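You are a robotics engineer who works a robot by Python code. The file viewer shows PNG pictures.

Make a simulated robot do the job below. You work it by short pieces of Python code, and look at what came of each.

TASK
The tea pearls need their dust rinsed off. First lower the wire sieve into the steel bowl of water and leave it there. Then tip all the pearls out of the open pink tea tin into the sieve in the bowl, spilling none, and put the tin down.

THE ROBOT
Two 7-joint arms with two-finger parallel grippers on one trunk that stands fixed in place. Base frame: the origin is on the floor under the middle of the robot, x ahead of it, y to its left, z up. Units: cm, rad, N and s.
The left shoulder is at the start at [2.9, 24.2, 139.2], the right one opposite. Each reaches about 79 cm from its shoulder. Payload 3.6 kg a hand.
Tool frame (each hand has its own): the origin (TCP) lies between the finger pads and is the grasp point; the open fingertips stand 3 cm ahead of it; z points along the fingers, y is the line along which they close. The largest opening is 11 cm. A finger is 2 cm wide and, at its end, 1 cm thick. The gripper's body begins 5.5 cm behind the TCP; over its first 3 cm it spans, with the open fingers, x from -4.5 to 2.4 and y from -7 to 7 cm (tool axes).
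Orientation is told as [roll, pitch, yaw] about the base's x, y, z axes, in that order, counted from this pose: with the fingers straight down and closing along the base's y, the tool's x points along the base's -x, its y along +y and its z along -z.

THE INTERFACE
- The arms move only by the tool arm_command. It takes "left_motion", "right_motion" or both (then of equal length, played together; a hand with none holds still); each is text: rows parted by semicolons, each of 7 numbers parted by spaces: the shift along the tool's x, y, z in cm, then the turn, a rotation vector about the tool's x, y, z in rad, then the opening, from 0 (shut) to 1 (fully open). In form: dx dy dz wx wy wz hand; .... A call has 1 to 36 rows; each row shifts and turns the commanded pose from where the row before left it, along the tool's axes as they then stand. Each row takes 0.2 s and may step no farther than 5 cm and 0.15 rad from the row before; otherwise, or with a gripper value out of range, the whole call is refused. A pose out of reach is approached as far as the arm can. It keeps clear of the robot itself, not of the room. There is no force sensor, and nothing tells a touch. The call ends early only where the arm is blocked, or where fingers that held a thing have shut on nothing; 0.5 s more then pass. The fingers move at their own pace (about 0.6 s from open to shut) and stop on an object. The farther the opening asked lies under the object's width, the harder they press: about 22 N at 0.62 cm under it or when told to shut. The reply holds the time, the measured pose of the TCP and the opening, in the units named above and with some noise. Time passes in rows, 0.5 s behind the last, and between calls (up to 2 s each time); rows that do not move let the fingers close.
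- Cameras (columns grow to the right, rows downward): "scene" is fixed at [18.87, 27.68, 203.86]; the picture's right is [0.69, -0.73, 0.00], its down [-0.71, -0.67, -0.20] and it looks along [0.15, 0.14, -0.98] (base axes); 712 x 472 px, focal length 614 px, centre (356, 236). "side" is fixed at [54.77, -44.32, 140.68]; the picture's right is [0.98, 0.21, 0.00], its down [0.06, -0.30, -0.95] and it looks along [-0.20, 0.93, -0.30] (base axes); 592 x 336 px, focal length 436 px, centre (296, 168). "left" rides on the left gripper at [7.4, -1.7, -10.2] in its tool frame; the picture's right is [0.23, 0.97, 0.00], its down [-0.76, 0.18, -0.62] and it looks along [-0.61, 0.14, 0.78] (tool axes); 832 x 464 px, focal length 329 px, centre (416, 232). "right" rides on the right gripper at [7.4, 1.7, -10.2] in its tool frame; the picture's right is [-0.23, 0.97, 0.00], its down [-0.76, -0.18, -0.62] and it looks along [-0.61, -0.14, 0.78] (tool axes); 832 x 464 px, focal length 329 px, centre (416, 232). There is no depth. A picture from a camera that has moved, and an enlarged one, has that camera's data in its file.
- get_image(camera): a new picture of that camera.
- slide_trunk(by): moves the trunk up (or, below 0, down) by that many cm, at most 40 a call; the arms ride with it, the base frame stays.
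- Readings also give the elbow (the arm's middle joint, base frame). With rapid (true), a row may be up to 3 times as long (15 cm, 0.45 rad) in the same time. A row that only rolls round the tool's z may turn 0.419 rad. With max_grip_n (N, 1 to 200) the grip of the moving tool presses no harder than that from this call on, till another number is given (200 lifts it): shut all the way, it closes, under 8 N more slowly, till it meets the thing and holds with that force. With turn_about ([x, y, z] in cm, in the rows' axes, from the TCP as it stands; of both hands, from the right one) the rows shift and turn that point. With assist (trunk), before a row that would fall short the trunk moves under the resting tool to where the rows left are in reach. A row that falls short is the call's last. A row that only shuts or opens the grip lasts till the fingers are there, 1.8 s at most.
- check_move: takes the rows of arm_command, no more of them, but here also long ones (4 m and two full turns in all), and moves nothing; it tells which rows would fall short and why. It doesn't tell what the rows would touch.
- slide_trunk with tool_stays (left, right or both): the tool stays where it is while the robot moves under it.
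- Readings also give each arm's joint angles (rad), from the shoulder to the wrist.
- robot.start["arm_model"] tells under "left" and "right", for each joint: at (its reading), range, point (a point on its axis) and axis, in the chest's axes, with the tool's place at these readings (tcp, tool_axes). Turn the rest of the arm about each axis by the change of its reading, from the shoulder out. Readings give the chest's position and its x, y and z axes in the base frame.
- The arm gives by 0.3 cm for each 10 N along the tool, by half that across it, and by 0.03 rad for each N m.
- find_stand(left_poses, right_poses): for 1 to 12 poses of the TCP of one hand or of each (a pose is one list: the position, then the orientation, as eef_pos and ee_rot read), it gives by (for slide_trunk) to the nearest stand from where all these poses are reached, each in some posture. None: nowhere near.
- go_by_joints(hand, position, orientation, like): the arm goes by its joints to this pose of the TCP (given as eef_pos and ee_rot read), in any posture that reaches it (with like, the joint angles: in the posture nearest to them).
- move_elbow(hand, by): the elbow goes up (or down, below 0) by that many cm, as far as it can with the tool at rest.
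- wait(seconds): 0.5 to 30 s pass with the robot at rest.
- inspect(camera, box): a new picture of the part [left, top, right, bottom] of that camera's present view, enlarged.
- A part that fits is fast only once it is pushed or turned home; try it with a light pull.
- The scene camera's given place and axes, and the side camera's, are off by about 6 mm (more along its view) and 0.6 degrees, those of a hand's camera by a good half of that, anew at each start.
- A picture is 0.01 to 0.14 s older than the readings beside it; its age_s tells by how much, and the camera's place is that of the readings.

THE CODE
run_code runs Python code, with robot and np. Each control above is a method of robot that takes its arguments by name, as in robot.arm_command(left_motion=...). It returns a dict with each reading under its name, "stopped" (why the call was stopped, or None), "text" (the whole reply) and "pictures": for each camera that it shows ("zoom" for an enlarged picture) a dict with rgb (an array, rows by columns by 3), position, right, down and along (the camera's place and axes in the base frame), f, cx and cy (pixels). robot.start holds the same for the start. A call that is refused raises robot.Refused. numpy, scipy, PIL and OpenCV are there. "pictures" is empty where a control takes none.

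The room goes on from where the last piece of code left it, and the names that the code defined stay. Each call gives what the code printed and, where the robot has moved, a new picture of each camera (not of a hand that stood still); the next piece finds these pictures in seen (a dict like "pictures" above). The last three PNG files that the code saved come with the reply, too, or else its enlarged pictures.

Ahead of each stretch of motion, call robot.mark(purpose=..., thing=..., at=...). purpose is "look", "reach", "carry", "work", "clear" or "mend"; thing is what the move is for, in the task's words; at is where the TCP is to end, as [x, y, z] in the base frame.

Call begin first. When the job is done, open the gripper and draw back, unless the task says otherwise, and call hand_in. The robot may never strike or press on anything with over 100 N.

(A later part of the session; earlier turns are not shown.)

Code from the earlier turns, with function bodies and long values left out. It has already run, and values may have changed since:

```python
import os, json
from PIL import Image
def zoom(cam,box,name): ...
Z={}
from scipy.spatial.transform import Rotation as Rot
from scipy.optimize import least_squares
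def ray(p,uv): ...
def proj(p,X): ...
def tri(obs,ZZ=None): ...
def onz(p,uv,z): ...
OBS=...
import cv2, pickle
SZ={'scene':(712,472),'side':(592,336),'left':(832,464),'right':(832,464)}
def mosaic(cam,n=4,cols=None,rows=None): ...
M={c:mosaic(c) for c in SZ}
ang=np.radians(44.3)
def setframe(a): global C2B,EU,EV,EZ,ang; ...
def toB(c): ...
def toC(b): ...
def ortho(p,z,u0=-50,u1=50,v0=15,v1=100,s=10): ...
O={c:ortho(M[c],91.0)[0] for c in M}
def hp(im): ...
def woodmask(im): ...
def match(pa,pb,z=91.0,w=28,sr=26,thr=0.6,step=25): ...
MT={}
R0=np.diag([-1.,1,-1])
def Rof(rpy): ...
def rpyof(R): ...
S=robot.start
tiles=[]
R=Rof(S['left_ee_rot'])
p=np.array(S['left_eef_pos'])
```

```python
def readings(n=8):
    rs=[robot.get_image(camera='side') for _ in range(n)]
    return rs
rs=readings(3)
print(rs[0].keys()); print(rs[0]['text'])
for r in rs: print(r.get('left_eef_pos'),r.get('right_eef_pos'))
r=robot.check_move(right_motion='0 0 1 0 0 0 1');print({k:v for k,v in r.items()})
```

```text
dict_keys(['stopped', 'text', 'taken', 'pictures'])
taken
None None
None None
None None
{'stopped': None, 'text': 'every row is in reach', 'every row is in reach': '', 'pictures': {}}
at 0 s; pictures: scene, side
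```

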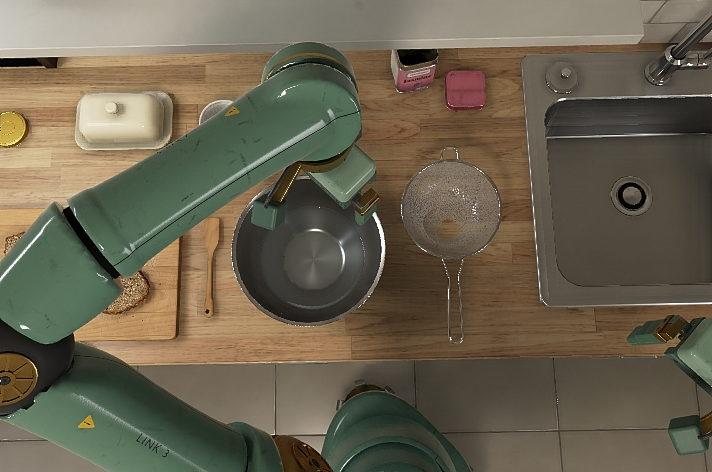

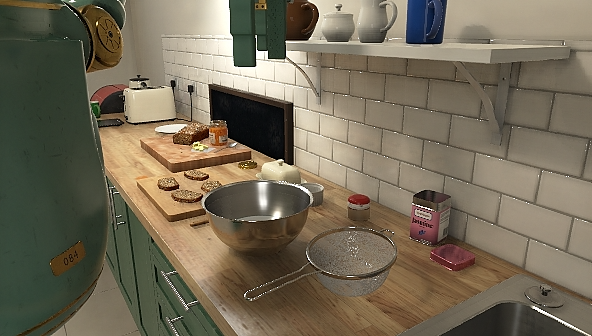

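```python
CAMS=['scene','side','left','right']
CORR={c:np.zeros(6) for c in CAMS}
def corr(p,x):
    Rm=np.stack([p['right'],p['down'],p['along']],1)
    U,_,Vt=np.linalg.svd(Rm);Rm=U@Vt
    R2=Rm@Rot.from_rotvec(x[3:]).as_matrix()
    q=dict(p);q['position']=np.array(p['position'])+Rm@x[:3];q['right'],q['down'],q['along']=R2.T
    return q
camof=lambda k: k if k in CAMS else {'c':'scene','s':'side','l':'left','r':'right'}[k[0]]
TP={'left':np.array([30.46,44.85,140.15]),'right':np.array([41.1,2.44,140.5])}
FO=[('left','left',(1,-1,0),(1144.5,549.5)),('left','left',(-1,-1,0),(1146.5,713)),('left','left',(1,1,0),(2129,757)),('left','left',(-1,1,0),(2061.5,888)),
('right','right',(1,-1,0),(1152,753)),('right','right',(-1,-1,0),(1223.5,884)),('right','right',(1,1,0),(2140.5,537)),('right','right',(-1,1,0),(2142,701.5)),
('side','right',(-1,-1,0),(1026,265)),('side','right',(1,1,0),(1073,237)),('side','right',(-1,1,0),(1138,238)),('side','left',(1,-1,1),(1030,203))]
def fitall(MT):
    W=[(a,b,np.array([m[0] for m in MT[a,b]]),np.array([m[1] for m in MT[a,b]])) for (a,b) in MT if len(MT[a,b])]
    def res(x,pr=False):
        cc={c:x[6*i:6*i+6] for i,c in enumerate(CAMS)};zc,hw,iy,tz=x[24:28]
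        MM={c:corr(M[c],cc[c]) for c in CAMS};ZZ={k:corr(Z[k],cc[camof(k)]) for k in Z}
        r=[]
        for c in CAMS:
            s=1 if c in('scene','side') else 0.55
            r+=list(cc[c]/(s*np.array([.5,.5,.8,.008,.008,.008])))
        r+=[(hw-1)/.05,(iy-5.5)/.08,(tz-3)/.15]
        rob=lambda e:e/(1+e**2/4)**.5
        for a,b,ua,ub in W:
            e=np.array([(onz(MM[a],p,zc)-onz(MM[b],q,zc))[:2] for p,q in zip(ua,ub)])
            if pr: print(a,b,len(e),np.median(abs(e),0))
            r+=list(rob(e.ravel()/0.12))
        for k,o in OBS.items():
            X,e=tri(o,ZZ)
            if pr: print(k,X,toC(X),e)
            for kk,uv in o:
                oo,d=ray(ZZ[kk],uv);r+=list(np.cross(X-oo,d)/0.1)
        for c,h,(sx,sy,out),uv in FO:
            X=TP[h]+R0@np.array([sx*hw,sy*(iy+out*.9),tz]);oo,d=ray(MM[c],uv);e=np.cross(X-oo,d)
            if pr: print(c,h,e)
            r+=list(e/(0.07 if c!='side' else 0.2))
        return np.array(r)
    x0=np.r_[np.concatenate([CORR[c] for c in CAMS]),91,1,5.5,3]
    s=least_squares(res,x0,x_scale=np.r_[np.tile([1,1,1,.01,.01,.01],4),1,1,1,1]);res(s.x,True)
    for i,c in enumerate(CAMS): CORR[c]=s.x[6*i:6*i+6];print(c,CORR[c][:3],np.degrees(CORR[c][3:]))
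    print(s.x[24:],np.sqrt(np.diag(np.linalg.inv(s.jac.T@s.jac)))[24:])
    return s.x[24]
ZC=fitall(MT)
MM={c:corr(M[c],CORR[c]) for c in CAMS}
MT={k:match(MM[k[0]],MM[k[1]],z=ZC,w=20,sr=6,thr=0.6,step=22) for k in MT}
ZC=fitall(MT)
MM={c:corr(M[c],CORR[c]) for c in CAMS}
```

```text
scene side 16 [0.02 0.01]
scene left 38 [0.01 0.01]
scene right 21 [0.01 0.01]
left side 9 [0.01 0.  ]
left right 11 [0.01 0.02]
right side 5 [0.02 0.  ]
htip [32.38 18.26 96.38] [ 9.55 35.93 96.38] [0.06 0.01 0.06]
hook [ 56.75  42.58 100.13] [  9.16  70.36 100.13] [0.04 0.1  0.06 0.01 0.05 0.14]
hookL [54.15 42.24 99.92] [ 7.59 68.25 99.92] [0.07 0.07 0.1  0.08]
hookR [56.34 40.09 99.8 ] [10.66 68.32 99.8 ] [0.03 0.06 0.05 0.05]
hbL [41.46 30.01 97.78] [ 7.47 50.63 97.78] [0.01 0.02 0.02]
hbR [44.06 27.29 97.72] [11.25 50.59 97.72] [0.03 0.02 0.01]
hkL [40.03 27.2  97.55] [ 8.49 47.65 97.55] [0.06 0.08 0.12]
hkR [41.29 25.81 97.56] [10.36 47.58 97.56] [0.04 0.11 0.08]
tinleaf [64.27 56.7  93.85] [ 4.31 85.6  93.85] [0.1  0.08 0.07 0.03]
tinexp [65.34 56.08 91.79] [ 5.5  85.93 91.79] [0.   0.03 0.03 0.  ]
tinlabel [64.17 56.83 98.58] [ 4.14 85.62 98.58] [0.04 0.02 0.04 0.03]
left left [-0.01 -0.01 -0.  ]
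left left [-0.02 -0.03 -0.  ]
left left [-0.01  0.   -0.01]
left left [0.   0.01 0.01]
right right [ 0.   -0.02  0.01]
right right [-0.01  0.01 -0.01]
right right [ 0.01 -0.01  0.  ]
right right [ 0.01 -0.01  0.  ]
side right [-0.04 -0.    0.1 ]
side right [-0.06 -0.01  0.06]
side right [-0.07 -0.02  0.01]
side left [-0.05 -0.01  0.01]
scene [-0.19 -0.14 -1.15] [ 0.05 -0.69 -0.59]
side [-0.11 -0.07  0.3 ] [0.18 0.11 0.14]
left [ 0.27 -0.09 -0.01] [-0.06 -0.12 -0.04]
right [ 0.21 -0.1   0.12] [-0.04  0.09  0.15]
[90.88  0.98  5.55  3.  ] [0.23 0.02 0.05 0.13]
scene side 51 [0.01 0.01]
scene left 86 [0.01 0.01]
scene right 60 [0.01 0.01]
left side 41 [0.01 0.01]
left right 44 [0.01 0.01]
right side 34 [0.01 0.01]
htip [32.35 18.27 96.43] [ 9.52 35.91 96.43] [0.05 0.04 0.08]
hook [ 56.71  42.57 100.17] [  9.14  70.32 100.17] [0.04 0.1  0.07 0.01 0.05 0.14]
hookL [54.11 42.23 99.96] [ 7.57 68.22 99.96] [0.07 0.06 0.1  0.09]
hookR [56.3  40.08 99.84] [10.64 68.29 99.84] [0.03 0.06 0.05 0.05]
hbL [41.42 30.02 97.82] [ 7.45 50.61 97.82] [0.01 0.01 0.  ]
hbR [44.03 27.29 97.76] [11.22 50.57 97.76] [0.02 0.04 0.02]
hkL [40.   27.2  97.59] [ 8.47 47.63 97.59] [0.07 0.09 0.15]
hkR [41.26 25.82 97.6 ] [10.34 47.56 97.6 ] [0.04 0.13 0.1 ]
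tinleaf [64.22 56.68 93.89] [ 4.29 85.55 93.89] [0.1  0.08 0.07 0.02]
tinexp [65.29 56.06 91.84] [ 5.48 85.88 91.84] [0.   0.03 0.03 0.01]
tinlabel [64.12 56.81 98.62] [ 4.12 85.57 98.62] [0.04 0.02 0.03 0.03]
left left [-0.02 -0.01 -0.01]
left left [-0.02 -0.02 -0.  ]
left left [-0.01  0.   -0.  ]
left left [0.   0.01 0.01]
right right [ 0.   -0.01  0.01]
right right [-0.01  0.01 -0.01]
right right [ 0.01 -0.01  0.  ]
right right [ 0.01 -0.01  0.  ]
side right [-0.04 -0.01  0.07]
side right [-0.06 -0.02  0.04]
side right [-0.07 -0.02 -0.  ]
side left [-0.04 -0.01 -0.01]
scene [-0.2  -0.17 -1.15] [ 0.02 -0.7  -0.57]
side [-0.07 -0.07  0.4 ] [0.2  0.08 0.16]
left [ 0.27 -0.09 -0.05] [-0.05 -0.12 -0.02]
right [ 0.21 -0.09  0.09] [-0.01  0.08  0.16]
[90.93  0.98  5.56  3.01] [0.19 0.02 0.04 0.12]
at 0 s; pictures: none, as the robot has not moved
```

```python
ZZ={k:corr(Z[k],CORR[camof(k)]) for k in Z}
ZZ['S']=MM['side'];ZZ['C']=MM['scene'];ZZ['L']=MM['left'];ZZ['R']=MM['right']
# wall line
w=np.array([onz(ZZ['S'],uv,ZC) for uv in [(1276,706),(1514,813),(1860,968),(2098,1076),(2366,1197)]]);print('wall',toC(w))
d=w[-1]-w[0];print(np.degrees(np.arctan2(d[1],d[0]))+90)
def fitcircle(obs,x0,tilt=False):
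    def res(x):
        n=np.array([x[4],x[5],1]) if tilt else np.array([0,0,1.]);n=n/np.linalg.norm(n)
        r=[]
        for k,uvs in obs:
            for uv in uvs:
                o,d=ray(ZZ[k],uv);X=o+d*((x[:3]-o)@n)/(d@n);r.append(np.linalg.norm(X-x[:3])-x[3])
        return np.array(r)
    s=least_squares(res,x0);print(s.x,toC(s.x[:3]),s.fun);return s.x
print('bowl outer rim');BW=fitcircle([('c3',[(150,245),(554,235),(350,437),(205,376),(497,378),(195,113),(340,39)]),('S',[(804,812),(1254,790),(1050,720),(1010,884)]),('l2',[(486,20),(700,250),(540,163)])],[20,50,103,13])
print('bowl inner rim');fitcircle([('c3',[(162,245),(541,235),(350,425),(340,50)])]+[('S',[(820,812),(1239,792)])],[20,50,103,13])
print('water');WT=fitcircle([('c3',[(227,255),(499,250),(375,123),(360,392)]),('l2',[(568,20),(608,117),(715,163),(790,135)]),('S',[(1050,861),(970,870)])],[20,50,96,9])
print('bottom');fitcircle([('c3',[(295,262),(437,262),(366,192),(366,332)]),('l2',[(636,15),(705,87),(780,20)])],[20,50,91,5])
print(toC(tri([('c3',(366,262)),('l2',(708,8))],ZZ)[0]))
print('sieve rim');SV=fitcircle([('c1',[(246,163),(453,163),(347,60),(350,265),(276,90),(423,236)]),('l2',[(465,195),(596,320),(500,416),(370,280)]),('S',[(1226,1008),(1589,1005),(1410,906),(1400,1106)]),('r2',[(123,220),(310,419),(701,20)])],[48,35,99,9,-.1,-.1],True)
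print('tilt',np.degrees(np.arctan(toC([SV[4],SV[5],0]))))
Image.fromarray(cv2.resize(M['scene']['rgb'][0:500,1400:2848],None,fx=1,fy=1)).save('a.png')
Z['s3']=zoom('side',[404,186,460,250],'s3')
Z['s4']=zoom('side',[295,220,405,305],'s4')
```

```text
wall [[-51.37  94.23  90.93]
 [-20.85  94.75  90.93]
 [  9.62  95.33  90.93]
 [ 24.87  95.48  90.93]
 [ 38.33  95.67  90.93]]
45.22260321616089
bowl outer rim
[ 25.89  47.21 103.42  13.  ] [-15.71  51.5  103.42] [-0.   -0.07 -0.03 -0.05  0.12  0.1   0.01  0.03  0.03 -0.06 -0.07 -0.   -0.09  0.08]
bowl inner rim
[ 25.84  47.22 103.69  12.17] [-15.75  51.48 103.69] [-0.03 -0.04  0.05  0.03 -0.01  0.01]
water
[25.93 47.31 94.86  9.48] [-15.75  51.6   94.86] [-0.08  0.01 -0.09  0.06 -0.03 -0.   -0.06  0.19  0.01 -0.01]
bottom
[25.91 47.37 91.36  5.08] [-15.8   51.63  91.36] [-0.03  0.04  0.02 -0.03  0.04 -0.1   0.07]
[-15.76  51.73  90.86]
sieve rim
[48.94 34.83 99.05  8.96 -0.05 -0.1 ] [ 9.25 59.35 99.05] [-0.01  0.07 -0.01 -0.   -0.09  0.04 -0.01  0.11  0.01 -0.06 -0.01  0.01  0.02 -0.02  0.03 -0.07 -0.  ]
tilt [ 1.99 -5.78  0.  ]
s3 (336, 592, 3) {'position': array([ 54.77, -44.32, 140.68]), 'right': array([0.98, 0.21, 0.  ]), 'down': array([ 0.06, -0.3 , -0.95]), 'along': array([-0.2 ,  0.93, -0.3 ]), 'f': 2287.6, 'cx': -418.0, 'cy': -94.5, 'age_s': 0.096}
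s4 (336, 592, 3) {'position': array([ 54.77, -44.32, 140.68]), 'right': array([0.98, 0.21, 0.  ]), 'down': array([ 0.06, -0.3 , -0.95]), 'along': array([-0.2 ,  0.93, -0.3 ]), 'f': 1722.5, 'cx': 82.5, 'cy': -205.6, 'age_s': 0.096}
at 0 s; pictures: a.png, s3.png, s4.png
```

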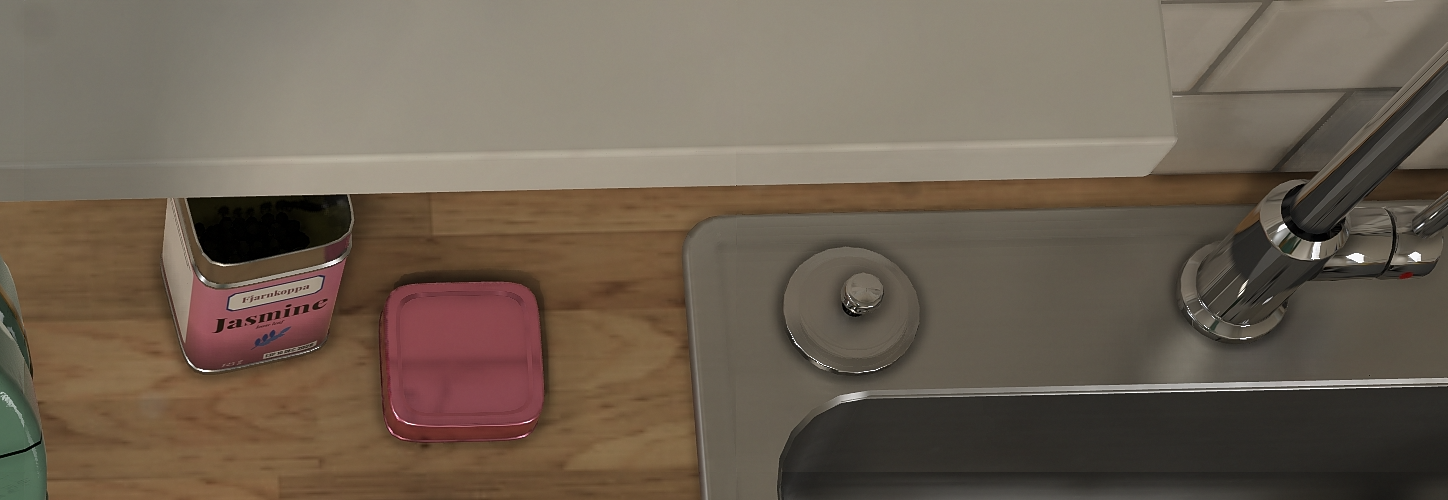

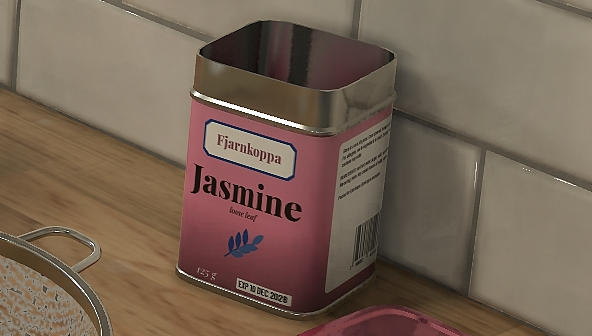

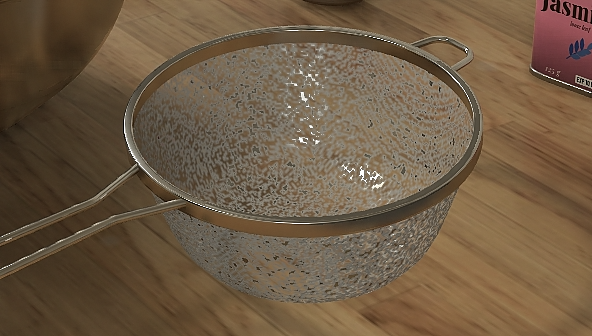

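```python
setframe(np.radians(45.2))
for k in ('s3','s4'): ZZ[k]=corr(Z[k],CORR['side'])
def sdrs(p,a,b,r):
    q=np.abs(p)-np.array([a-r,b-r]);return np.linalg.norm(np.maximum(q,0))+min(q.max(),0)-r
top=[('s3',[(198,51),(290,21),(396,56),(330,92),(250,73),(240,33),(345,37),(370,76)]),('l1',[(396,327),(440,290),(505,251),(560,283),(603,328),(550,371),(495,402),(440,372)]),('c2',[(127,140),(150,180),(185,192),(260,177),(325,162),(347,135)]),('r1',[(646,317),(720,240),(700,347),(750,366),(800,333),(810,163)])]
bot=[('s3',[(177,269),(230,297),(305,320),(345,300),(375,277)]),('l1',[(388,163),(440,120),(490,92),(540,126),(577,168)]),('c2',[(150,331),(230,317),(305,300),(110,262)]),('r1',[(437,222),(500,140),(577,73)])]
def res(x):
    cu,cv_,th,a,b,r,h,e=x;Rr=np.array([[np.cos(th),np.sin(th)],[-np.sin(th),np.cos(th)]]);o=[]
    for S_,z,ee in((top,h,0),(bot,ZC+.08,e)):
        for k,uvs in S_:
            for uv in uvs:o.append(sdrs(Rr@(toC(onz(ZZ[k],uv,z))[:2]-[cu,cv_]),a+ee,b+ee,r+ee))
    return np.array(o)
s=least_squares(res,[5,89,.15,3.7,3.7,1.2,102,0.1]);TIN=s.x;print('tin',TIN,np.degrees(TIN[2]),s.fun)
print('bowl',toC(BW[:3]),'sieve',toC(SV[:3]))
PT={k:toC(tri(o,ZZ)[0]) for k,o in OBS.items()};print(PT)
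print('wall',toC(w))
print('shelf corner top',[toC(a) if i==0 else a for i,a in enumerate(tri([('S',(1963,198)),('C',(1400+1176,138))],ZZ))])
print('shelf corner bot',[toC(a) if i==0 else a for i,a in enumerate(tri([('S',(1959,254)),('C',(1400+1149,176))],ZZ))])
def onv(p,uv,v):
    o,d=ray(p,uv);o,d=toC(o),toC(d);return o+d*(v-o[1])/d[1]
print('bracket',onv(ZZ['S'],(1982,580),95),onv(ZZ['S'],(1273,418),95))
print('lid',[toC(onz(ZZ['c2'],uv,ZC)) for uv in [(387,420),(588,417)]],toC(tri([('c2',(495,305)),('l1',(258,222)),('r1',(303,322))],ZZ)[0]))
print('timer',toC(tri([('S',(1436,788)),('left',(521,176))],ZZ)[0]))
print('tap base',toC(onz(ZZ['C'],(1400+1235,290),ZC+.5)))
for h in('left','right'):print(h,toC(S[h+'_eef_pos']),toC(S[h+'_elbow']))
print('shoulders',toC([2.9,24.2,139.2]),toC([2.9,-24.2,139.2]))
# profiles from silhouettes
def profile(k,uvs,c,n,ds):
    out=[]
    for dd in ds:
        cc=c-n*dd;rr=[]
        for uv in uvs:
            o,d=ray(ZZ[k],uv);rr.append(np.linalg.norm(o+d*((cc-o)@n)/(d@n)-cc))
        out.append((dd,round(min(rr),2)))
    return out
def dens(pts,n=10):
    from scipy.interpolate import CubicSpline
    pts=np.array(pts,float);return CubicSpline(np.arange(len(pts)),pts)(np.linspace(0,len(pts)-1,n*len(pts)))
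n=np.array([SV[4],SV[5],1]);n/=np.linalg.norm(n);NS=n
print('sieve',profile('s4',dens([(150,195),(165,219),(187,252),(215,277),(250,295),(300,304),(350,298),(390,281),(420,257),(445,222),(457,190)]),SV[:3],n,np.arange(1,9.1,.5)))
print('bowl',profile('S',dens([(822,845),(835,890),(858,935),(890,967),(925,993),(955,1012),(1020,1025),(1090,1017),(1125,998),(1160,972),(1192,944),(1220,892),(1238,830)]),BW[:3],EZ,np.arange(1,13.1,.5)))
im=Z['c2']['rgb'].astype(float)/255;Image.fromarray((np.clip(im*3,0,1)**.6*255).astype('u1')).save('a.png')
```

```text
tin [  4.74  89.14   0.15   3.6    3.61   1.27 102.19   0.13] 8.460274583173533 [-0.08  0.16 -0.03  0.07  0.01 -0.23  0.13  0.08 -0.04 -0.12 -0.04 -0.03 -0.04 -0.13 -0.01  0.    0.27  0.02  0.16  0.06 -0.04  0.11  0.03 -0.09
 -0.14 -0.03 -0.05  0.   -0.08  0.01  0.06 -0.02 -0.05  0.01  0.08  0.07  0.05 -0.    0.01 -0.1   0.05  0.02 -0.08 -0.04  0.02]
bowl [-14.9   51.74 103.42] sieve [10.18 59.2  99.05]
{'htip': array([10.08, 35.76, 96.43]), 'hook': array([ 10.24,  70.17, 100.17]), 'hookL': array([ 8.64, 68.09, 99.96]), 'hookR': array([11.71, 68.11, 99.84]), 'hbL': array([ 8.24, 50.49, 97.82]), 'hbR': array([12.01, 50.38, 97.76]), 'hkL': array([ 9.21, 47.49, 97.59]), 'hkR': array([11.08, 47.39, 97.6 ]), 'tinleaf': array([ 5.63, 85.47, 93.89]), 'tinexp': array([ 6.83, 85.78, 91.84]), 'tinlabel': array([ 5.47, 85.49, 98.62])}
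wall [[-49.88  95.02  90.93]
 [-19.36  95.06  90.93]
 [ 11.12  95.17  90.93]
 [ 26.37  95.08  90.93]
 [ 39.83  95.06  90.93]]
shelf corner top [array([ 28.02,  70.28, 137.92]), array([0.06, 0.06])]
shelf corner bot [array([ 28.16,  70.24, 135.82]), array([0.03, 0.03])]
bracket [ 15.68  95.   116.6 ] [-50.89  95.   116.67]
lid [array([11.35, 81.31, 90.93]), array([18.92, 81.24, 90.93])] [15.17 84.97 92.51]
timer [-14.58  82.41  97.02]
tap base [53.88 87.97 91.43]
left [-10.05  53.39 140.12] [-31.71  34.48 160.88]
right [ 27.38  30.61 140.44] [ 38.04   4.04 155.95]
shoulders [-14.99  19.22 139.2 ] [ 19.11 -15.13 139.2 ]
sieve [(np.float64(1.0), np.float64(8.79)), (np.float64(1.5), np.float64(8.49)), (np.float64(2.0), np.float64(8.23)), (np.float64(2.5), np.float64(8.02)), (np.float64(3.0), np.float64(7.87)), (np.float64(3.5), np.float64(7.79)), (np.float64(4.0), np.float64(7.59)), (np.float64(4.5), np.float64(7.39)), (np.float64(5.0), np.float64(7.18)), (np.float64(5.5), np.float64(6.96)), (np.float64(6.0), np.float64(6.66)), (np.float64(6.5), np.float64(6.28)), (np.float64(7.0), np.float64(5.8)), (np.float64(7.5), np.float64(5.25)), (np.float64(8.0), np.float64(4.64)), (np.float64(8.5), np.float64(4.02)), (np.float64(9.0), np.float64(3.4))]
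bowl [(np.float64(1.0), np.float64(12.46)), (np.float64(1.5), np.float64(12.23)), (np.float64(2.0), np.float64(12.11)), (np.float64(2.5), np.float64(12.02)), (np.float64(3.0), np.float64(11.92)), (np.float64(3.5), np.float64(11.79)), (np.float64(4.0), np.float64(11.67)), (np.float64(4.5), np.float64(11.52)), (np.float64(5.0), np.float64(11.36)), (np.float64(5.5), np.float64(11.19)), (np.float64(6.0), np.float64(11.0)), (np.float64(6.5), np.float64(10.8)), (np.float64(7.0), np.float64(10.58)), (np.float64(7.5), np.float64(10.33)), (np.float64(8.0), np.float64(10.0)), (np.float64(8.5), np.float64(9.57)), (np.float64(9.0), np.float64(9.11)), (np.float64(9.5), np.float64(8.61)), (np.float64(10.0), np.float64(8.08)), (np.float64(10.5), np.float64(7.56)), (np.float64(11.0), np.float64(7.04)), (np.float64(11.5), np.float64(6.53)), (np.float64(12.0), np.float64(5.9)), (np.float64(12.5), np.float64(4.99)), (np.float64(13.0), np.float64(4.08))]
at 0 s; pictures: a.png
```

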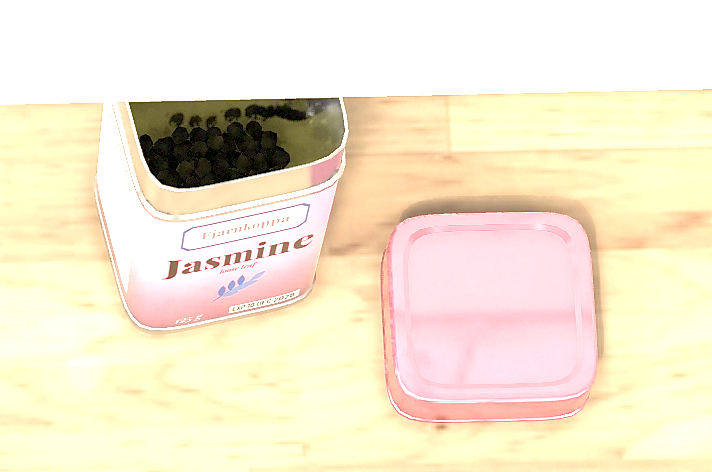

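```python
def Rc(axis,a): return Rot.from_rotvec(toB(axis)/np.linalg.norm(axis)*np.radians(a)).as_matrix()
def tool(yaw,pitch,flip=False):
    # fingers point to +v turned by yaw (ccw), pitched down; tool x (camera) up unless flip
    y,p=np.radians(yaw),np.radians(pitch)
    f=toB([-np.sin(y),np.cos(y),0]);z=f*np.cos(p)-EZ*np.sin(p);x=f*np.sin(p)+EZ*np.cos(p)
    if flip:x=-x
    return np.stack([x,np.cross(z,x),z],1)
def pose6(p,R): return [float(a) for a in np.r_[p,rpyof(R)]]
TY=np.degrees(TIN[2])
for flip in (False,True):
  for pit in (0,10,20,30,40,50):
    r=robot.find_stand(left_poses=[pose6(toB([TIN[0],TIN[1],96.5]),tool(TY,pit,flip))]);print(flip,pit,r['text'])
for pit in (30,45,60,75,84):
  for flip in (False,True):
    for h in ('left','right'):
        r=robot.find_stand(**{h+'_poses':[pose6(toB([10.1,45,98]),tool(0,pit,flip))]});print(h,flip,pit,r['text'])
```

```text
code12:12: UserWarning: Gimbal lock detected. Setting third angle to zero since it is not possible to uniquely determine all angles.
  r=robot.find_stand(left_poses=[pose6(toB([TIN[0],TIN[1],96.5]),tool(TY,pit,flip))]);print(flip,pit,r['text'])
False 0 by: -40.0
False 10 by: -40.0
False 20 by: -40.0
False 30 by: -40.0
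False 40 by: -50.0
False 50 by: -40.0
True 0 by: -40.0
True 10 by: -40.0
True 20 by: -40.0
True 30 by: -40.0
True 40 by: -50.0
True 50 by: -40.0
left False 30 by: 0.0
right False 30 by: -20.0
left True 30 by: 0.0
right True 30 by: -20.0
left False 45 by: 0.0
right False 45 by: -20.0
left True 45 by: 0.0
right True 45 by: -20.0
left False 60 by: 0.0
right False 60 by: -30.0
left True 60 by: 0.0
right True 60 by: -30.0
left False 75 by: 0.0
right False 75 by: None
left True 75 by: 0.0
right True 75 by: None
left False 84 by: 0.0
right False 84 by: None
left True 84 by: 0.0
right True 84 by: None
at 0 s; pictures: scene, side
```

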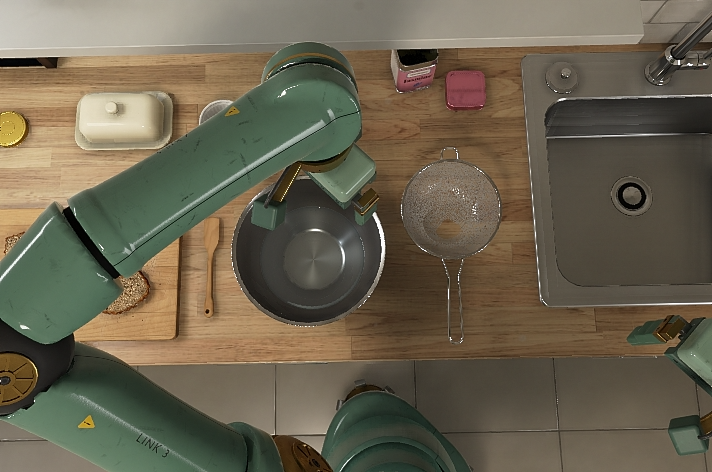

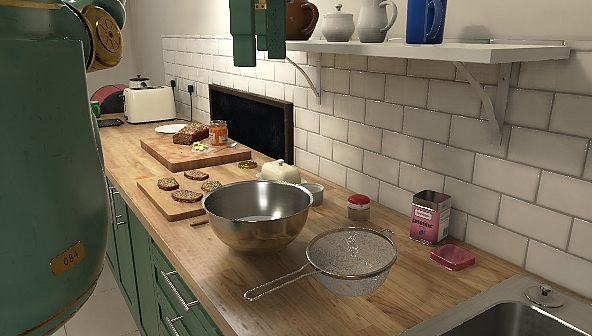

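```python
AM={h:{k:np.array(v,float) for k,v in S['arm_model'][h].items()} for h in('left','right')}
def rodr(a,t):
    K=np.array([[0,-a[2],a[1]],[a[2],0,-a[0]],[-a[1],a[0],0]]);return np.eye(3)+np.sin(t)*K+(1-np.cos(t))*K@K
for h in AM: AM[h]['axis']/=np.linalg.norm(AM[h]['axis'],axis=1)[:,None]
def chest(r): return np.array(r['chest position']),np.array(r['chest axes']).T
def fk(h,q,ch):
    m=AM[h];t,R=ch[0].copy(),ch[1].copy();pts=[];axs=[]
    for i in range(7):
        p,a=m['point'][i],m['axis'][i];pts.append(t+R@p);axs.append(R@a)
        Ri=rodr(a,q[i]-m['at'][i]);t=t+R@(p-Ri@p);R=R@Ri
    return t+R@m['tcp'],R@m['tool_axes'].T,np.array(pts),np.array(axs)
CH0=chest(S)
for h in AM:
    p,R,pts,axs=fk(h,S[h+'_joint angles'],CH0);print(p,S[h+'_eef_pos']);print(pts)
    for i in range(6):
        c=np.cross(axs[i],axs[i+1]);print(i,'angle',round(np.degrees(np.arccos(axs[i]@axs[i+1])),1),'dist',round((pts[i+1]-pts[i])@c/np.linalg.norm(c),2))
    for q4 in (0.035,0.2,0.3,0.4,0.6,0.8):
        q=np.array(S[h+'_joint angles']);q[3]=q4;p,R,pts,axs=fk(h,q,CH0);print(q4,np.linalg.norm(pts[5]-pts[1]),np.linalg.norm(p-pts[5]))
def rowto(p0,Ra,p1,Rb,g):
    return np.r_[Ra.T@(p1-p0),Rot.from_matrix(Ra.T@Rb).as_rotvec(),g]
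def txt(rows): return '; '.join(' '.join('%.4f'%v for v in r) for r in rows)
pL,RL=np.array(S['left_eef_pos']),Rof(S['left_ee_rot'])
for v in (89,86,83,80,77):
  for pit in (20,35):
    r=robot.check_move(left_motion=txt([rowto(pL,RL,toB([5,v,97.5]),tool(TY,pit,False),1)]));print(v,pit,r['text'])
```

```text
[ 30.32  44.67 140.12] [30.49, 44.97, 140.12]
[[  2.9   17.24 139.17]
 [  2.9   24.04 139.16]
 [  1.61  30.76 145.56]
 [  1.49  46.69 160.77]
 [ 11.09  47.44 161.59]
 [ 30.32  44.64 159.11]
 [ 30.32  44.65 153.62]]
0 angle 90.0 dist -0.0
1 angle 90.0 dist 0.0
2 angle 90.0 dist 2.92
3 angle 90.0 dist 2.91
4 angle 60.0 dist 0.0
5 angle 60.0 dist -0.01
0.035 60.0981503225237 18.997111552712198
0.2 60.28831069818921 18.997186670239287
0.3 60.204257100882046 18.997227045947728
0.4 59.96996861462329 18.99726303842615
0.6 59.05341518244226 18.997321176373624
0.8 57.547850319936614 18.997361251465296
[ 40.97   2.22 140.38] [41.0, 2.43, 140.44]
[[  2.9  -17.5  139.16]
 [  2.9  -24.3  139.16]
 [ 10.78 -25.11 144.16]
 [ 29.54 -24.09 155.68]
 [ 34.77 -16.28 157.91]
 [ 41.01   2.22 159.39]
 [ 41.     2.23 153.89]]
0 angle 90.0 dist 0.0
1 angle 90.0 dist 0.0
2 angle 90.0 dist -2.92
3 angle 90.0 dist -2.91
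4 angle 60.0 dist 0.0
5 angle 60.0 dist -0.0
0.035 60.09726862974799 19.006755511066153
0.2 60.2879197738898 19.006762481103323
0.3 60.20414293216517 19.006771110843278
0.4 59.970114852806745 19.006782578990205
0.6 59.05403331334453 19.006811636255673
0.8 57.5488796179189 19.006843849654977
89 20 left hand would fall short: row 1 (row 1: joint 1, 2 at its end (1 is at the shoulder); short by 22.8 cm and 0.942 rad; the last pose is in reach with the trunk moved by -20.0 cm; with assist the robot looks for a place from which the rows are in reach)
89 35 left hand would fall short: row 1 (row 1: joint 1, 2 at its end (1 is at the shoulder); short by 21.2 cm and 0.855 rad; the last pose is in reach with the trunk moved by -20.0 cm; with assist the robot looks for a place from which the rows are in reach)
86 20 left hand would fall short: row 1 (row 1: joint 1, 2 at its end (1 is at the shoulder); short by 21.1 cm and 0.908 rad; the last pose is in reach with the trunk moved by -15.0 cm; with assist the robot looks for a place from which the rows are in reach)
86 35 left hand would fall short: row 1 (row 1: joint 1, 2 at its end (1 is at the shoulder); short by 19.3 cm and 0.803 rad; the last pose is in reach with the trunk moved by -15.0 cm; with assist the robot looks for a place from which the rows are in reach)
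83 20 left hand would fall short: row 1 (row 1: joint 1, 2 at its end (1 is at the shoulder); short by 19.8 cm and 0.873 rad; the last pose is in reach with the trunk moved by -10.0 cm; with assist the robot looks for a place from which the rows are in reach)
83 35 left hand would fall short: row 1 (row 1: joint 1, 2 at its end (1 is at the shoulder); short by 17.7 cm and 0.768 rad; the last pose is in reach with the trunk moved by -10.0 cm; with assist the robot looks for a place from which the rows are in reach)
80 20 left hand would fall short: row 1 (row 1: joint 1, 2 at its end (1 is at the shoulder); short by 18.5 cm and 0.838 rad; another posture of the arm reaches the last pose; with assist the robot looks for a place from which the rows are in reach)
80 35 left hand would fall short: row 1 (row 1: joint 1, 2 at its end (1 is at the shoulder); short by 16.2 cm and 0.716 rad; another posture of the arm reaches the last pose; with assist the robot looks for a place from which the rows are in reach)
77 20 left hand would fall short: row 1 (row 1: joint 1, 2 at its end (1 is at the shoulder); short by 17.5 cm and 0.82 rad; another posture of the arm reaches the last pose; with assist the robot looks for a place from which the rows are in reach)
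77 35 left hand would fall short: row 1 (row 1: joint 1, 2 at its end (1 is at the shoulder); short by 14.9 cm and 0.681 rad; another posture of the arm reaches the last pose; with assist the robot looks for a place from which the rows are in reach)
at 0 s; pictures: scene, side
```

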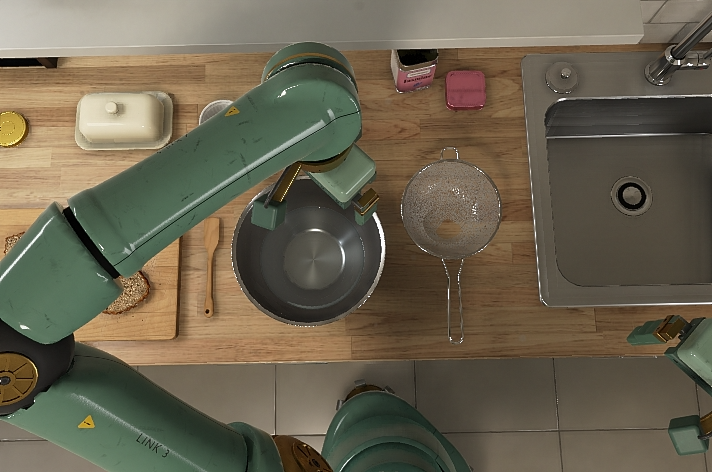

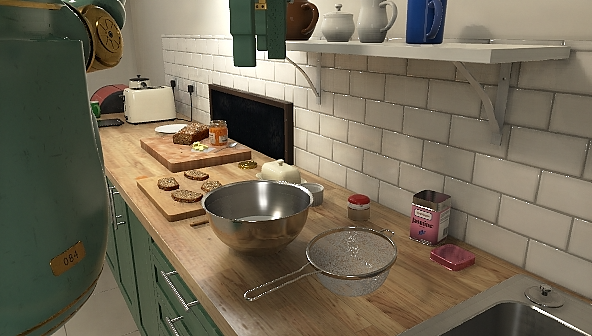

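```python
import re,time,warnings
warnings.filterwarnings('ignore')
def need(wr,Rt):
    t=robot.check_move(left_motion=txt([rowto(pL,RL,wr+19*Rt[:,2],Rt,1)]))['text']
    m=re.search(r'trunk moved by (-?[\d.]+)',t)
    if m: return float(m.group(1))
    if 'another posture' in t or 'every row is in reach' in t: return 0.
    return -99.
sh0=np.array([2.9,24.2,139.2]);t0=time.time()
BND={}
for by in (0,-10,-20):
    for az,el in ((0,25),(0,70),(60,30)):
        d=np.array([np.cos(np.radians(az))*np.cos(np.radians(el)),np.sin(np.radians(az))*np.cos(np.radians(el)),-np.sin(np.radians(el))])
        Rt=tool(az-45.2+35,el)
        lo,hi=55,68
        for i in range(6):
            mid=(lo+hi)/2
            if need(sh0+[0,0,by]+d*mid,Rt)>=by: lo=mid
            else: hi=mid
        BND[by,az,el]=(lo+hi)/2;print(by,az,el,(lo+hi)/2,round(time.time()-t0))
    if time.time()-t0>100: break
```

```text
0 0 25 60.5859375 1
0 0 70 60.3828125 3
0 60 30 60.7890625 4
-10 0 25 57.7421875 5
-10 0 70 56.7265625 7
-10 60 30 56.9296875 8
-20 0 25 59.9765625 10
-20 0 70 57.5390625 12
-20 60 30 57.9453125 14
at 0 s; pictures: scene, side
```

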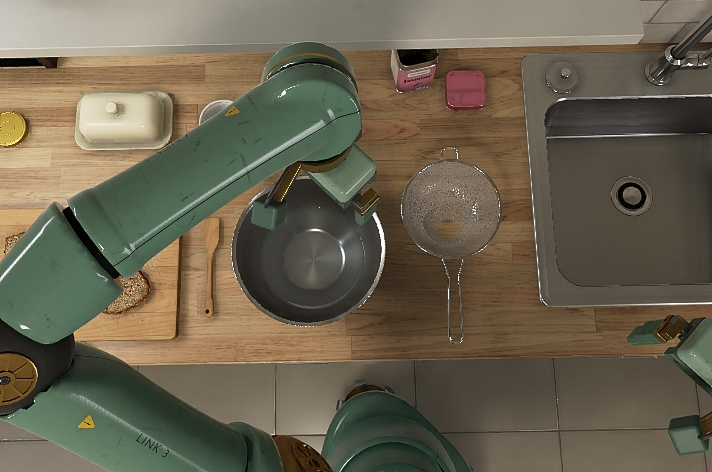

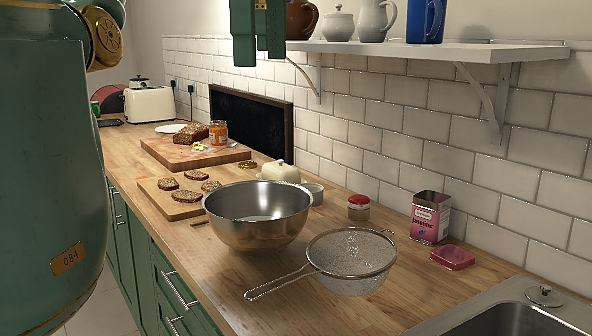

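```python
def chest_at(by):
    dx=np.polyval(np.polyfit([0,-10,-20],[0,1.8,4.3],2),by);a=0.0262+dx/36
    return CH0[0]+[dx,0,by],Rot.from_rotvec([0,a,0]).as_matrix()
def rodv(a,t): return Rot.from_rotvec(np.outer(t,a)).as_matrix()
def pk1(a,u,v):
    u=u-(u@a)[...,None]*a;v=v-(v@a)[...,None]*a
    return np.arctan2(np.cross(u,v)@a,(u*v).sum(-1))
def dec3(Rm,a1,a2,a3,sg):
    v=Rm@a3;c=a1@a2
    al=(c*(a2@a3)-v@a1)/(c*c-1);be=(c*(v@a1)-a2@a3)/(c*c-1);cr=np.cross(a1,a2)
    g2=(1-al**2-be**2-2*al*be*c)/(cr@cr);ok=g2>=0
    z=al[:,None]*a1+be[:,None]*a2+sg*np.sqrt(np.maximum(g2,0))[:,None]*cr
    t2=pk1(a2,np.tile(a3,(len(z),1)),z);t1=pk1(a1,z,v)
    R3=np.swapaxes(rodv(a1,t1)@rodv(a2,t2),1,2)@Rm
    e=np.cross(a3,a2);t3=pk1(a3,np.tile(e,(len(z),1)),R3@e)
    return np.stack([t1,t2,t3],1),ok
wrap=lambda a:(a+np.pi)%(2*np.pi)-np.pi
SW=np.radians(np.arange(-180,180,5.))
for h in AM:
    m=AM[h];m['q4']=np.linspace(0.2,2.513,200)
    m['W']=m['point'][3]+rodv(m['axis'][3],m['q4']-m['at'][3])@(m['point'][5]-m['point'][3])-m['point'][1];m['D']=np.linalg.norm(m['W'],axis=1)
def ikall(h,p,R,ch,sw=SW):
    # returns q[wrist branch, swivel, 7] for the shoulder branch q2<pi/2; swivel 0 = elbow down
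    m=AM[h];Rt=ch[1].T@R;pt=ch[1].T@(p-ch[0]);Rtot=Rt@m['tool_axes']
    W=pt+Rtot@(m['point'][5]-m['tcp'])-m['point'][1];D=np.linalg.norm(W)
    if D>m['D'][0] or D<m['D'][-1]: return None
    q4=np.interp(-D,-m['D'],m['q4']);R4=rodr(m['axis'][3],q4-m['at'][3])
    W0=m['point'][3]+R4@(m['point'][5]-m['point'][3])-m['point'][1];E0=m['point'][3]-m['point'][1]
    def fr(a,b):
        a=a/np.linalg.norm(a);b=b-(b@a)*a;b/=np.linalg.norm(b);return np.stack([a,b,np.cross(a,b)],1)
    Rs=rodv(W/D,sw)@(fr(W,-ch[1][2])@fr(W0,E0).T)
    qs=[wrap(dec3(Rs,*m['axis'][:3],sg)[0]+m['at'][:3]) for sg in(1,-1)]
    qsh=np.where((np.abs(qs[0][:,1])<np.pi/2)[:,None],qs[0],qs[1])
    Rw=np.swapaxes(Rs@R4,1,2)@Rtot;out=[]
    for sg in(1,-1):
        t,ok=dec3(Rw,*m['axis'][4:],sg);q=np.c_[qsh,np.full(len(sw),q4),wrap(t+m['at'][4:])];q[~ok]=np.nan;out.append(q)
    el=ch[0]+(m['point'][1]+Rs@E0)@ch[1].T
    return np.array(out),el,D
def marg(h,q): 
    r=AM[h]['range'];return np.nan_to_num(np.minimum(q-r[:,0],r[:,1]-q).min(-1),nan=-9)
ch=chest_at(-16)
def show(h,p,R,ch,sws=range(-30,181,30)):
    o=ikall(h,p,R,ch,np.radians(np.array(sws,float)))
    if o is None: print('no reach');return
    print('D',round(o[2],1))
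    for i,s_ in enumerate(sws): print(s_,toC(o[1][i]),o[0][0,i],o[0][1,i,4:],marg(h,o[0][:,i]))
print('tin');show('left',toB([4.85,88.4,97]),tool(TY,25),ch)
print('sieve');show('left',toB([10.1,45,98.5]),tool(0,84),ch)
print('sieve flip');show('left',toB([10.1,45,98.5]),tool(0,84,True),ch)
print('place');show('left',toB([-14.9,37,105.5]),tool(0,108),ch)
print('R sieve');show('right',toB([10.1,45,98.5]),tool(0,50),ch,range(30,-181,-30))
print('R place');show('right',toB([-8,39,105.5]),tool(28,74),ch,range(30,-181,-30))
o=ikall('left',toB([4.85,88.4,97]),tool(TY,25),ch);print(toC(fk('left',o[0][0,50],ch)[0]))
```

```text
tin
D 56.8
-30 [  1.51  43.03 105.29] [ 1.01  0.11  0.74  0.88 -0.82 -0.69 -2.4 ] [1.96 0.69 0.38] [0.51 0.51]
0 [ -3.35  44.51 104.  ] [ 0.9   0.3   0.29  0.88 -0.48 -0.9  -2.11] [2.19 0.9  0.56] [0.7  0.67]
30 [ -7.9   46.79 105.29] [ 0.89  0.51 -0.19  0.88 -0.14 -1.05 -1.8 ] [2.44 1.05 0.78] [0.85 0.42]
60 [-10.9   49.25 108.81] [ 1.    0.7  -0.73  0.88  0.19 -1.12 -1.5 ] [2.72 1.12 1.04] [0.85 0.14]
90 [-11.57  51.24 113.61] [ 1.26  0.8  -1.39  0.88  0.49 -1.11 -1.22] [3.03 1.11 1.32] [ 0.85 -0.17]
120 [ -9.71  52.23 118.41] [ 1.55  0.77 -2.08  0.88  0.76 -1.02 -0.97] [-2.92  1.02  1.62] [ 0.49 -0.06]
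150 [ -5.83  51.94 121.93] [ 1.74  0.61 -2.68  0.88  1.01 -0.85 -0.77] [-2.58  0.85  1.93] [-0.12 -0.12]
180 [ -0.97  50.46 123.22] [ 1.8   0.41  3.1   0.88  1.23 -0.64 -0.6 ] [-2.24  0.64  2.22] [-0.53 -0.53]
sieve
D 31.9
-30 [ 6.35 21.81 98.05] [nan nan nan nan nan nan nan] [nan nan nan] [-9. -9.]
0 [-2.89 30.63 94.68] [nan nan nan nan nan nan nan] [nan nan nan] [-9. -9.]
30 [-11.25  40.28  98.05] [nan nan nan nan nan nan nan] [nan nan nan] [-9. -9.]
60 [-16.51  48.17 107.24] [ 0.82  0.83 -0.74  2.22  2.18 -2.66 -0.21] [3.1  2.66 0.7 ] [ 0.2  -0.24]
90 [-17.25  52.19 119.8 ] [ 1.52  1.02 -1.58  2.22  1.91 -1.88 -0.54] [-2.43  1.88  1.4 ] [0.29 0.29]
120 [-13.27  51.26 132.36] [ 2.21  0.83 -2.41  2.22  1.84 -1.26 -0.71] [-2.    1.26  1.73] [0.16 0.16]
150 [ -5.63  45.64 141.55] [ 2.48  0.43 -2.84  2.22  1.89 -0.68 -0.9 ] [-1.61  0.68  1.89] [-0.28 -0.28]
180 [  3.6   36.82 144.91] [ 2.55 -0.01 -3.13  2.22  2.7  -0.19 -1.8 ] [-0.54  0.19  1.25] [-0.56 -0.56]
sieve flip
D 31.9
-30 [ 6.35 21.81 98.04] [nan nan nan nan nan nan nan] [nan nan nan] [-9. -9.]
0 [-2.89 30.63 94.68] [nan nan nan nan nan nan nan] [nan nan nan] [-9. -9.]
30 [-11.26  40.28  98.04] [nan nan nan nan nan nan nan] [nan nan nan] [-9. -9.]
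60 [-16.52  48.17 107.24] [ 0.82  0.83 -0.74  2.22  2.18 -2.66  2.93] [ 3.1   2.66 -2.44] [ 0.07 -0.24]
90 [-17.25  52.19 119.8 ] [ 1.52  1.02 -1.58  2.22  1.91 -1.88  2.6 ] [-2.43  1.88 -1.74] [0.29 0.29]
120 [-13.27  51.26 132.36] [ 2.21  0.83 -2.41  2.22  1.84 -1.26  2.43] [-2.    1.26 -1.41] [0.16 0.16]
150 [ -5.64  45.64 141.55] [ 2.48  0.43 -2.84  2.22  1.89 -0.68  2.24] [-1.61  0.68 -1.26] [-0.28 -0.28]
180 [  3.6   36.82 144.91] [ 2.55 -0.01 -3.13  2.22  2.7  -0.19  1.34] [-0.54  0.19 -1.89] [-0.56 -0.56]
place
no reach
R sieve
D 48.1
30 [  7.41   6.02 102.36] [ 0.17 -0.78 -0.72  1.49  0.   -1.6  -2.81] [ 2.19  1.6  -0.62] [-0.38 -0.38]
0 [16.32  7.72 99.98] [ 0.49 -0.55 -0.93  1.49  0.39 -1.76 -2.39] [ 2.44  1.76 -0.34] [-0.15 -0.15]
-30 [ 24.99  10.39 102.36] [ 0.82 -0.38 -1.18  1.49  0.72 -1.75 -2.03] [2.78 1.75 0.03] [0.02 0.02]
-60 [ 31.1   13.32 108.85] [ 1.17 -0.29 -1.46  1.49  0.96 -1.59 -1.75] [-3.12  1.59  0.45] [ 0.11 -0.26]
-90 [ 33.    15.71 117.71] [ 1.52 -0.31 -1.76  1.49  1.13 -1.32 -1.54] [-2.75  1.32  0.87] [0.09 0.09]
-120 [ 30.2   16.94 126.58] [ 1.86 -0.42 -2.04  1.49  1.24 -0.97 -1.36] [-2.42  0.97  1.26] [-0.02 -0.02]
-150 [ 23.43  16.67 133.07] [ 2.19 -0.61 -2.28  1.49  1.28 -0.6  -1.18] [-2.17  0.6   1.66] [-0.21 -0.21]
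-180 [ 14.52  14.97 135.44] [ 2.51 -0.85 -2.46  1.49  1.07 -0.21 -0.77] [-2.18  0.21  2.27] [-0.45 -0.45]
R place
D 54.5
30 [  1.62   8.81 112.23] [ 0.09 -1.14 -1.02  1.08  0.28 -2.25 -2.58] [ 1.81  2.25 -1.06] [-0.74 -0.74]
0 [  7.21  12.03 110.5 ] [ 0.56 -1.01 -1.06  1.08  0.89 -2.38 -2.22] [ 2.24  2.38 -0.87] [-0.61 -0.61]
-30 [ 12.82  15.2  112.23] [ 0.96 -0.9  -1.19  1.08  1.32 -2.26 -2.02] [ 2.84  2.26 -0.51] [-0.49 -0.49]
-60 [ 16.95  17.48 116.95] [ 1.33 -0.82 -1.36  1.08  1.63 -1.97 -1.99] [-2.8   1.97 -0.14] [-0.42 -0.42]
-90 [ 18.5   18.26 123.4 ] [ 1.7  -0.79 -1.55  1.08  1.9  -1.62 -2.05] [-2.2   1.62  0.13] [-0.39 -0.39]
-120 [ 17.04  17.32 129.84] [ 2.07 -0.81 -1.74  1.08  2.23 -1.27 -2.2 ] [-1.62  1.27  0.23] [-0.41 -0.41]
-150 [ 12.98  14.92 134.56] [ 2.45 -0.88 -1.92  1.08  2.69 -0.98 -2.48] [-0.98  0.98  0.14] [-0.48 -0.48]
-180 [  7.39  11.71 136.29] [ 2.84 -0.98 -2.06  1.08 -2.93 -0.87 -2.88] [-0.24  0.87 -0.19] [-0.58 -0.58]
[ 4.86 88.41 97.02]
at 0 s; pictures: none, as the robot has not moved
```

```python
BC=toC(BW[:3]);TH=TIN[6]-ZC
def tinR(psi,al,phi): return Rc([0,0,1],psi)@Rc([1,0,0],-al)@Rc([0,0,1],-phi)
def lipof(phi):
    r=3.6 if phi%90==0 else 4.56
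    return toB([-np.sin(np.radians(phi))*r,np.cos(np.radians(phi))*r,TH])
def pourpose(psi,al,phi,pit,g=(0,-0.7,6.0),lip=None):
    Rt=tinR(psi,al,phi);hd=toB([-np.sin(np.radians(psi)),np.cos(np.radians(psi)),0])
    if lip is None:
        z=np.interp(al,[0,30,60,75,90,105,135],[117.5,115.5,111.5,108.3,105.2,103,102.5])
        lip=np.r_[BW[:2],z]-hd*np.interp(al,[0,60,90,135],[4,2.5,2,0])
    return lip+Rt@(toB(g)-lipof(phi)),Rt@tool(0,pit)
def bestpath(poses,ch,h='left',elmin=109):
    # widest-margin continuous path over swivel, per wrist branch
    res=[]
    os_=[ikall(h,p,R,ch) for p,R in poses]
    if any(o is None for o in os_): return [(-9,None),(-9,None)]
    for b in (0,1):
        V=None;bk=[]
        for o in os_:
            q=o[0][b];m=np.minimum(marg(h,q),np.nan_to_num(np.abs(q[:,5]))*1.0);m=np.where(o[1][:,2]<elmin,-9,m)
            if V is None: V=m
            else:
                dq=np.nan_to_num(np.abs(q[:,None]-qp[None]).max(-1),nan=9)
                near=(np.abs(SW[:,None]-SW[None])<0.1)&(dq<0.7)
                T=np.where(near,V[None]-1e-4*dq,-9);bk.append(T.argmax(1));V=np.minimum(T.max(1),m)
            qp=q
        i=V.argmax();idx=[i]
        for k in bk[::-1]: i=k[i];idx.append(i)
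        idx=idx[::-1];res.append((V.max(),(np.degrees(SW[idx]),np.array([o[0][b][i] for o,i in zip(os_,idx)]))))
    return res
for by in (-15,0):
  ch=chest_at(by)
  for pit in (20,):
    for phi in (0,45,-45,90,-90):
        line=[]
        for psi in range(-180,180,30):
            r=bestpath([pourpose(psi,al,phi,pit) for al in range(60,136,8)],ch);line.append('%d:%.2f/%.2f'%(psi,max(r[0][0],-1),max(r[1][0],-1)))
        print(by,pit,phi,' '.join(line))
```

```text
-15 20 0 -180:-1.00/-1.00 -150:-1.00/-1.00 -120:-0.31/-0.04 -90:-0.08/0.09 -60:0.16/0.16 -30:-1.00/-1.00 0:-1.00/-1.00 30:-1.00/-1.00 60:0.08/0.08 90:0.15/0.15 120:0.13/0.13 150:-1.00/-1.00
-15 20 45 -180:-1.00/-1.00 -150:-0.20/-0.08 -120:0.02/0.05 -90:0.33/0.18 -60:0.34/0.23 -30:-1.00/0.19 0:-1.00/0.05 30:-1.00/-1.00 60:-1.00/-1.00 90:-1.00/-1.00 120:-1.00/-1.00 150:-1.00/-1.00
-15 20 -45 -180:0.04/0.04 -150:-1.00/-1.00 -120:-1.00/-1.00 -90:-1.00/-1.00 -60:-1.00/-1.00 -30:-1.00/-1.00 0:-1.00/-1.00 30:0.06/0.06 60:0.14/0.14 90:0.31/0.31 120:0.50/0.50 150:0.38/0.38
-15 20 90 -180:0.01/0.01 -150:0.03/-1.00 -120:0.38/0.02 -90:-1.00/-1.00 -60:-1.00/-1.00 -30:0.15/0.15 0:-0.19/0.24 30:-0.05/0.08 60:-1.00/-1.00 90:-1.00/-1.00 120:-1.00/-1.00 150:-0.09/-0.09
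-15 20 -90 -180:0.30/0.30 -150:0.20/0.20 -120:-1.00/-1.00 -90:-1.00/-1.00 -60:-1.00/-1.00 -30:-1.00/-1.00 0:-0.09/-0.01 30:0.17/0.17 60:-1.00/-1.00 90:-1.00/-1.00 120:0.23/0.27 150:0.21/0.21
0 20 0 -180:0.10/-0.03 -150:0.19/-0.27 -120:0.07/-0.52 -90:0.14/0.09 -60:0.20/0.07 -30:-1.00/-1.00 0:-1.00/-1.00 30:-1.00/-1.00 60:0.15/0.20 90:0.39/0.30 120:0.36/0.31 150:0.19/0.19
0 20 45 -180:0.07/-0.10 -150:0.17/-0.02 -120:0.27/0.12 -90:0.39/0.17 -60:-0.04/0.21 -30:-1.00/0.02 0:-1.00/0.16 30:-1.00/-1.00 60:-1.00/-1.00 90:0.01/-0.04 120:0.11/-0.08 150:0.17/-0.02
0 20 -45 -180:0.38/0.23 -150:0.18/0.08 -120:0.11/-0.41 -90:0.01/0.01 -60:-1.00/-1.00 -30:-1.00/-1.00 0:0.00/0.10 30:0.05/0.07 60:-0.01/0.33 90:0.05/0.74 120:0.13/0.58 150:0.36/0.33
0 20 90 -180:0.22/0.07 -150:0.28/0.13 -120:-1.00/-1.00 -90:-1.00/-1.00 -60:-1.00/-1.00 -30:-1.00/-1.00 0:-0.27/0.59 30:0.13/0.40 60:0.09/0.18 90:0.14/-0.02 120:0.31/-0.03 150:0.61/0.14
0 20 -90 -180:0.15/0.12 -150:0.33/0.08 -120:0.20/0.25 -90:0.14/0.14 -60:0.18/0.18 -30:-0.09/0.03 0:0.04/0.04 30:-1.00/-1.00 60:-1.00/-1.00 90:-1.00/-1.00 120:-1.00/-1.00 150:0.55/0.60
at 0 s; pictures: none, as the robot has not moved
```

```python
from scipy.interpolate import PchipInterpolator as PC
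def tinpath(keys,phi,pit,g=(0,-0.7,6.0),n=4):
    # keys: psi, alpha, lip u,v,z
    K=np.array(keys,float);f=PC(np.arange(len(K)),K);out=[]
    for k in f(np.linspace(0,len(K)-1,(len(K)-1)*n+1)): out.append(pourpose(k[0],k[1],phi,pit,g,toB(k[2:5])))
    return out
def lip0(phi): return toC(toB([TIN[0],TIN[1],ZC])+tinR(TY+phi,0,phi)@lipof(phi))
def hd(psi): return np.array([-np.sin(np.radians(psi)),np.cos(np.radians(psi))])
def report(poses,ch,step=2):
    r=bestpath(poses,ch)
    for b in (0,1):
        print('branch',b,round(r[b][0],2))
        if r[b][0]>0:
            for i in range(0,len(poses),step):
                q=r[b][1][1][i];pts=fk('left',q,ch)[2];print('  ',int(r[b][1][0][i]),q,'tcp',toC(poses[i][0]).round(0),'wr',toC(pts[5]).round(0),'el',toC(pts[3]).round(0))
ch=chest_at(-15)
for phi,psi in ((45,-75),(-45,115)):
    l0=lip0(phi);p0=TY+phi
    keys=[[p0,0,*l0],[p0,0,*(l0+[0,-7,8])],[p0+(psi-p0)*.4,15,*((l0[:2]+[0,-7])*.4+BC[:2]*.6),119],[p0+(psi-p0)*.8,45,*(BC[:2]-3*hd(psi)),115],[psi,75,*(BC[:2]-2*hd(psi)),108.3],[psi,105,*(BC[:2]-1.5*hd(psi)),103],[psi,135,*(BC[:2]),102.5]]
    print(phi,psi);report(tinpath(keys,phi,20),ch)
```

```text
45 -75
branch 0 0.13
   -125 [ 1.55  0.08  2.27  0.82  1.69 -0.29 -0.34] tcp [ 5. 88. 97.] wr [  7.  71. 103.] el [  5.  46. 118.]
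   -125 [ 1.69 -0.04  2.25  1.11  1.23 -0.28  0.12] tcp [  5.  86. 101.] wr [  7.  69. 107.] el [  9.  44. 123.]
   -130 [ 1.88 -0.17  2.32  1.45  0.91 -0.39  0.43] tcp [  5.  81. 105.] wr [  7.  64. 111.] el [ 11.  41. 128.]
   -140 [ 2.27 -0.16  2.39  2.12  0.14 -1.05  1.14] tcp [  0.  71. 111.] wr [ -4.  54. 118.] el [  9.  38. 140.]
   -150 [ 2.6   0.17  1.98  2.38 -0.73 -1.7   1.25] tcp [ -9.  59. 115.] wr [-21.  48. 125.] el [ -5.  40. 148.]
   -140 [ 2.53  0.39  1.63  2.15 -1.23 -2.18  1.35] tcp [-18.  50. 115.] wr [-33.  48. 127.] el [-10.  44. 145.]
   -130 [ 2.37  0.46  1.6   1.91 -1.56 -2.26  1.25] tcp [-24.  47. 115.] wr [-35.  53. 128.] el [-10.  47. 141.]
   -119 [ 2.16  0.36  1.69  1.77 -1.7  -2.19  1.2 ] tcp [-24.  49. 114.] wr [-30.  60. 128.] el [ -5.  49. 137.]
   -115 [ 2.03  0.24  1.76  1.74 -1.85 -2.03  1.24] tcp [-23.  50. 112.] wr [-23.  63. 126.] el [ -0.  48. 134.]
   -115 [ 1.98  0.16  1.85  1.72 -1.98 -1.93  1.45] tcp [-22.  50. 110.] wr [-19.  64. 123.] el [  3.  47. 132.]
   -105 [ 1.8   0.05  1.82  1.67 -1.93 -2.02  1.65] tcp [-20.  51. 109.] wr [-14.  66. 120.] el [  6.  46. 127.]
   -95 [ 1.63 -0.04  1.73  1.59 -1.83 -2.22  1.9 ] tcp [-18.  51. 110.] wr [-10.  67. 117.] el [  8.  44. 122.]
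   -85 [ 1.47 -0.09  1.62  1.48 -1.66 -2.51  2.21] tcp [-15.  52. 110.] wr [ -5.  68. 114.] el [  9.  43. 117.]
branch 1 -9.0
-45 115
branch 0 -9.0
branch 1 -0.04
at 0 s; pictures: none, as the robot has not moved
```

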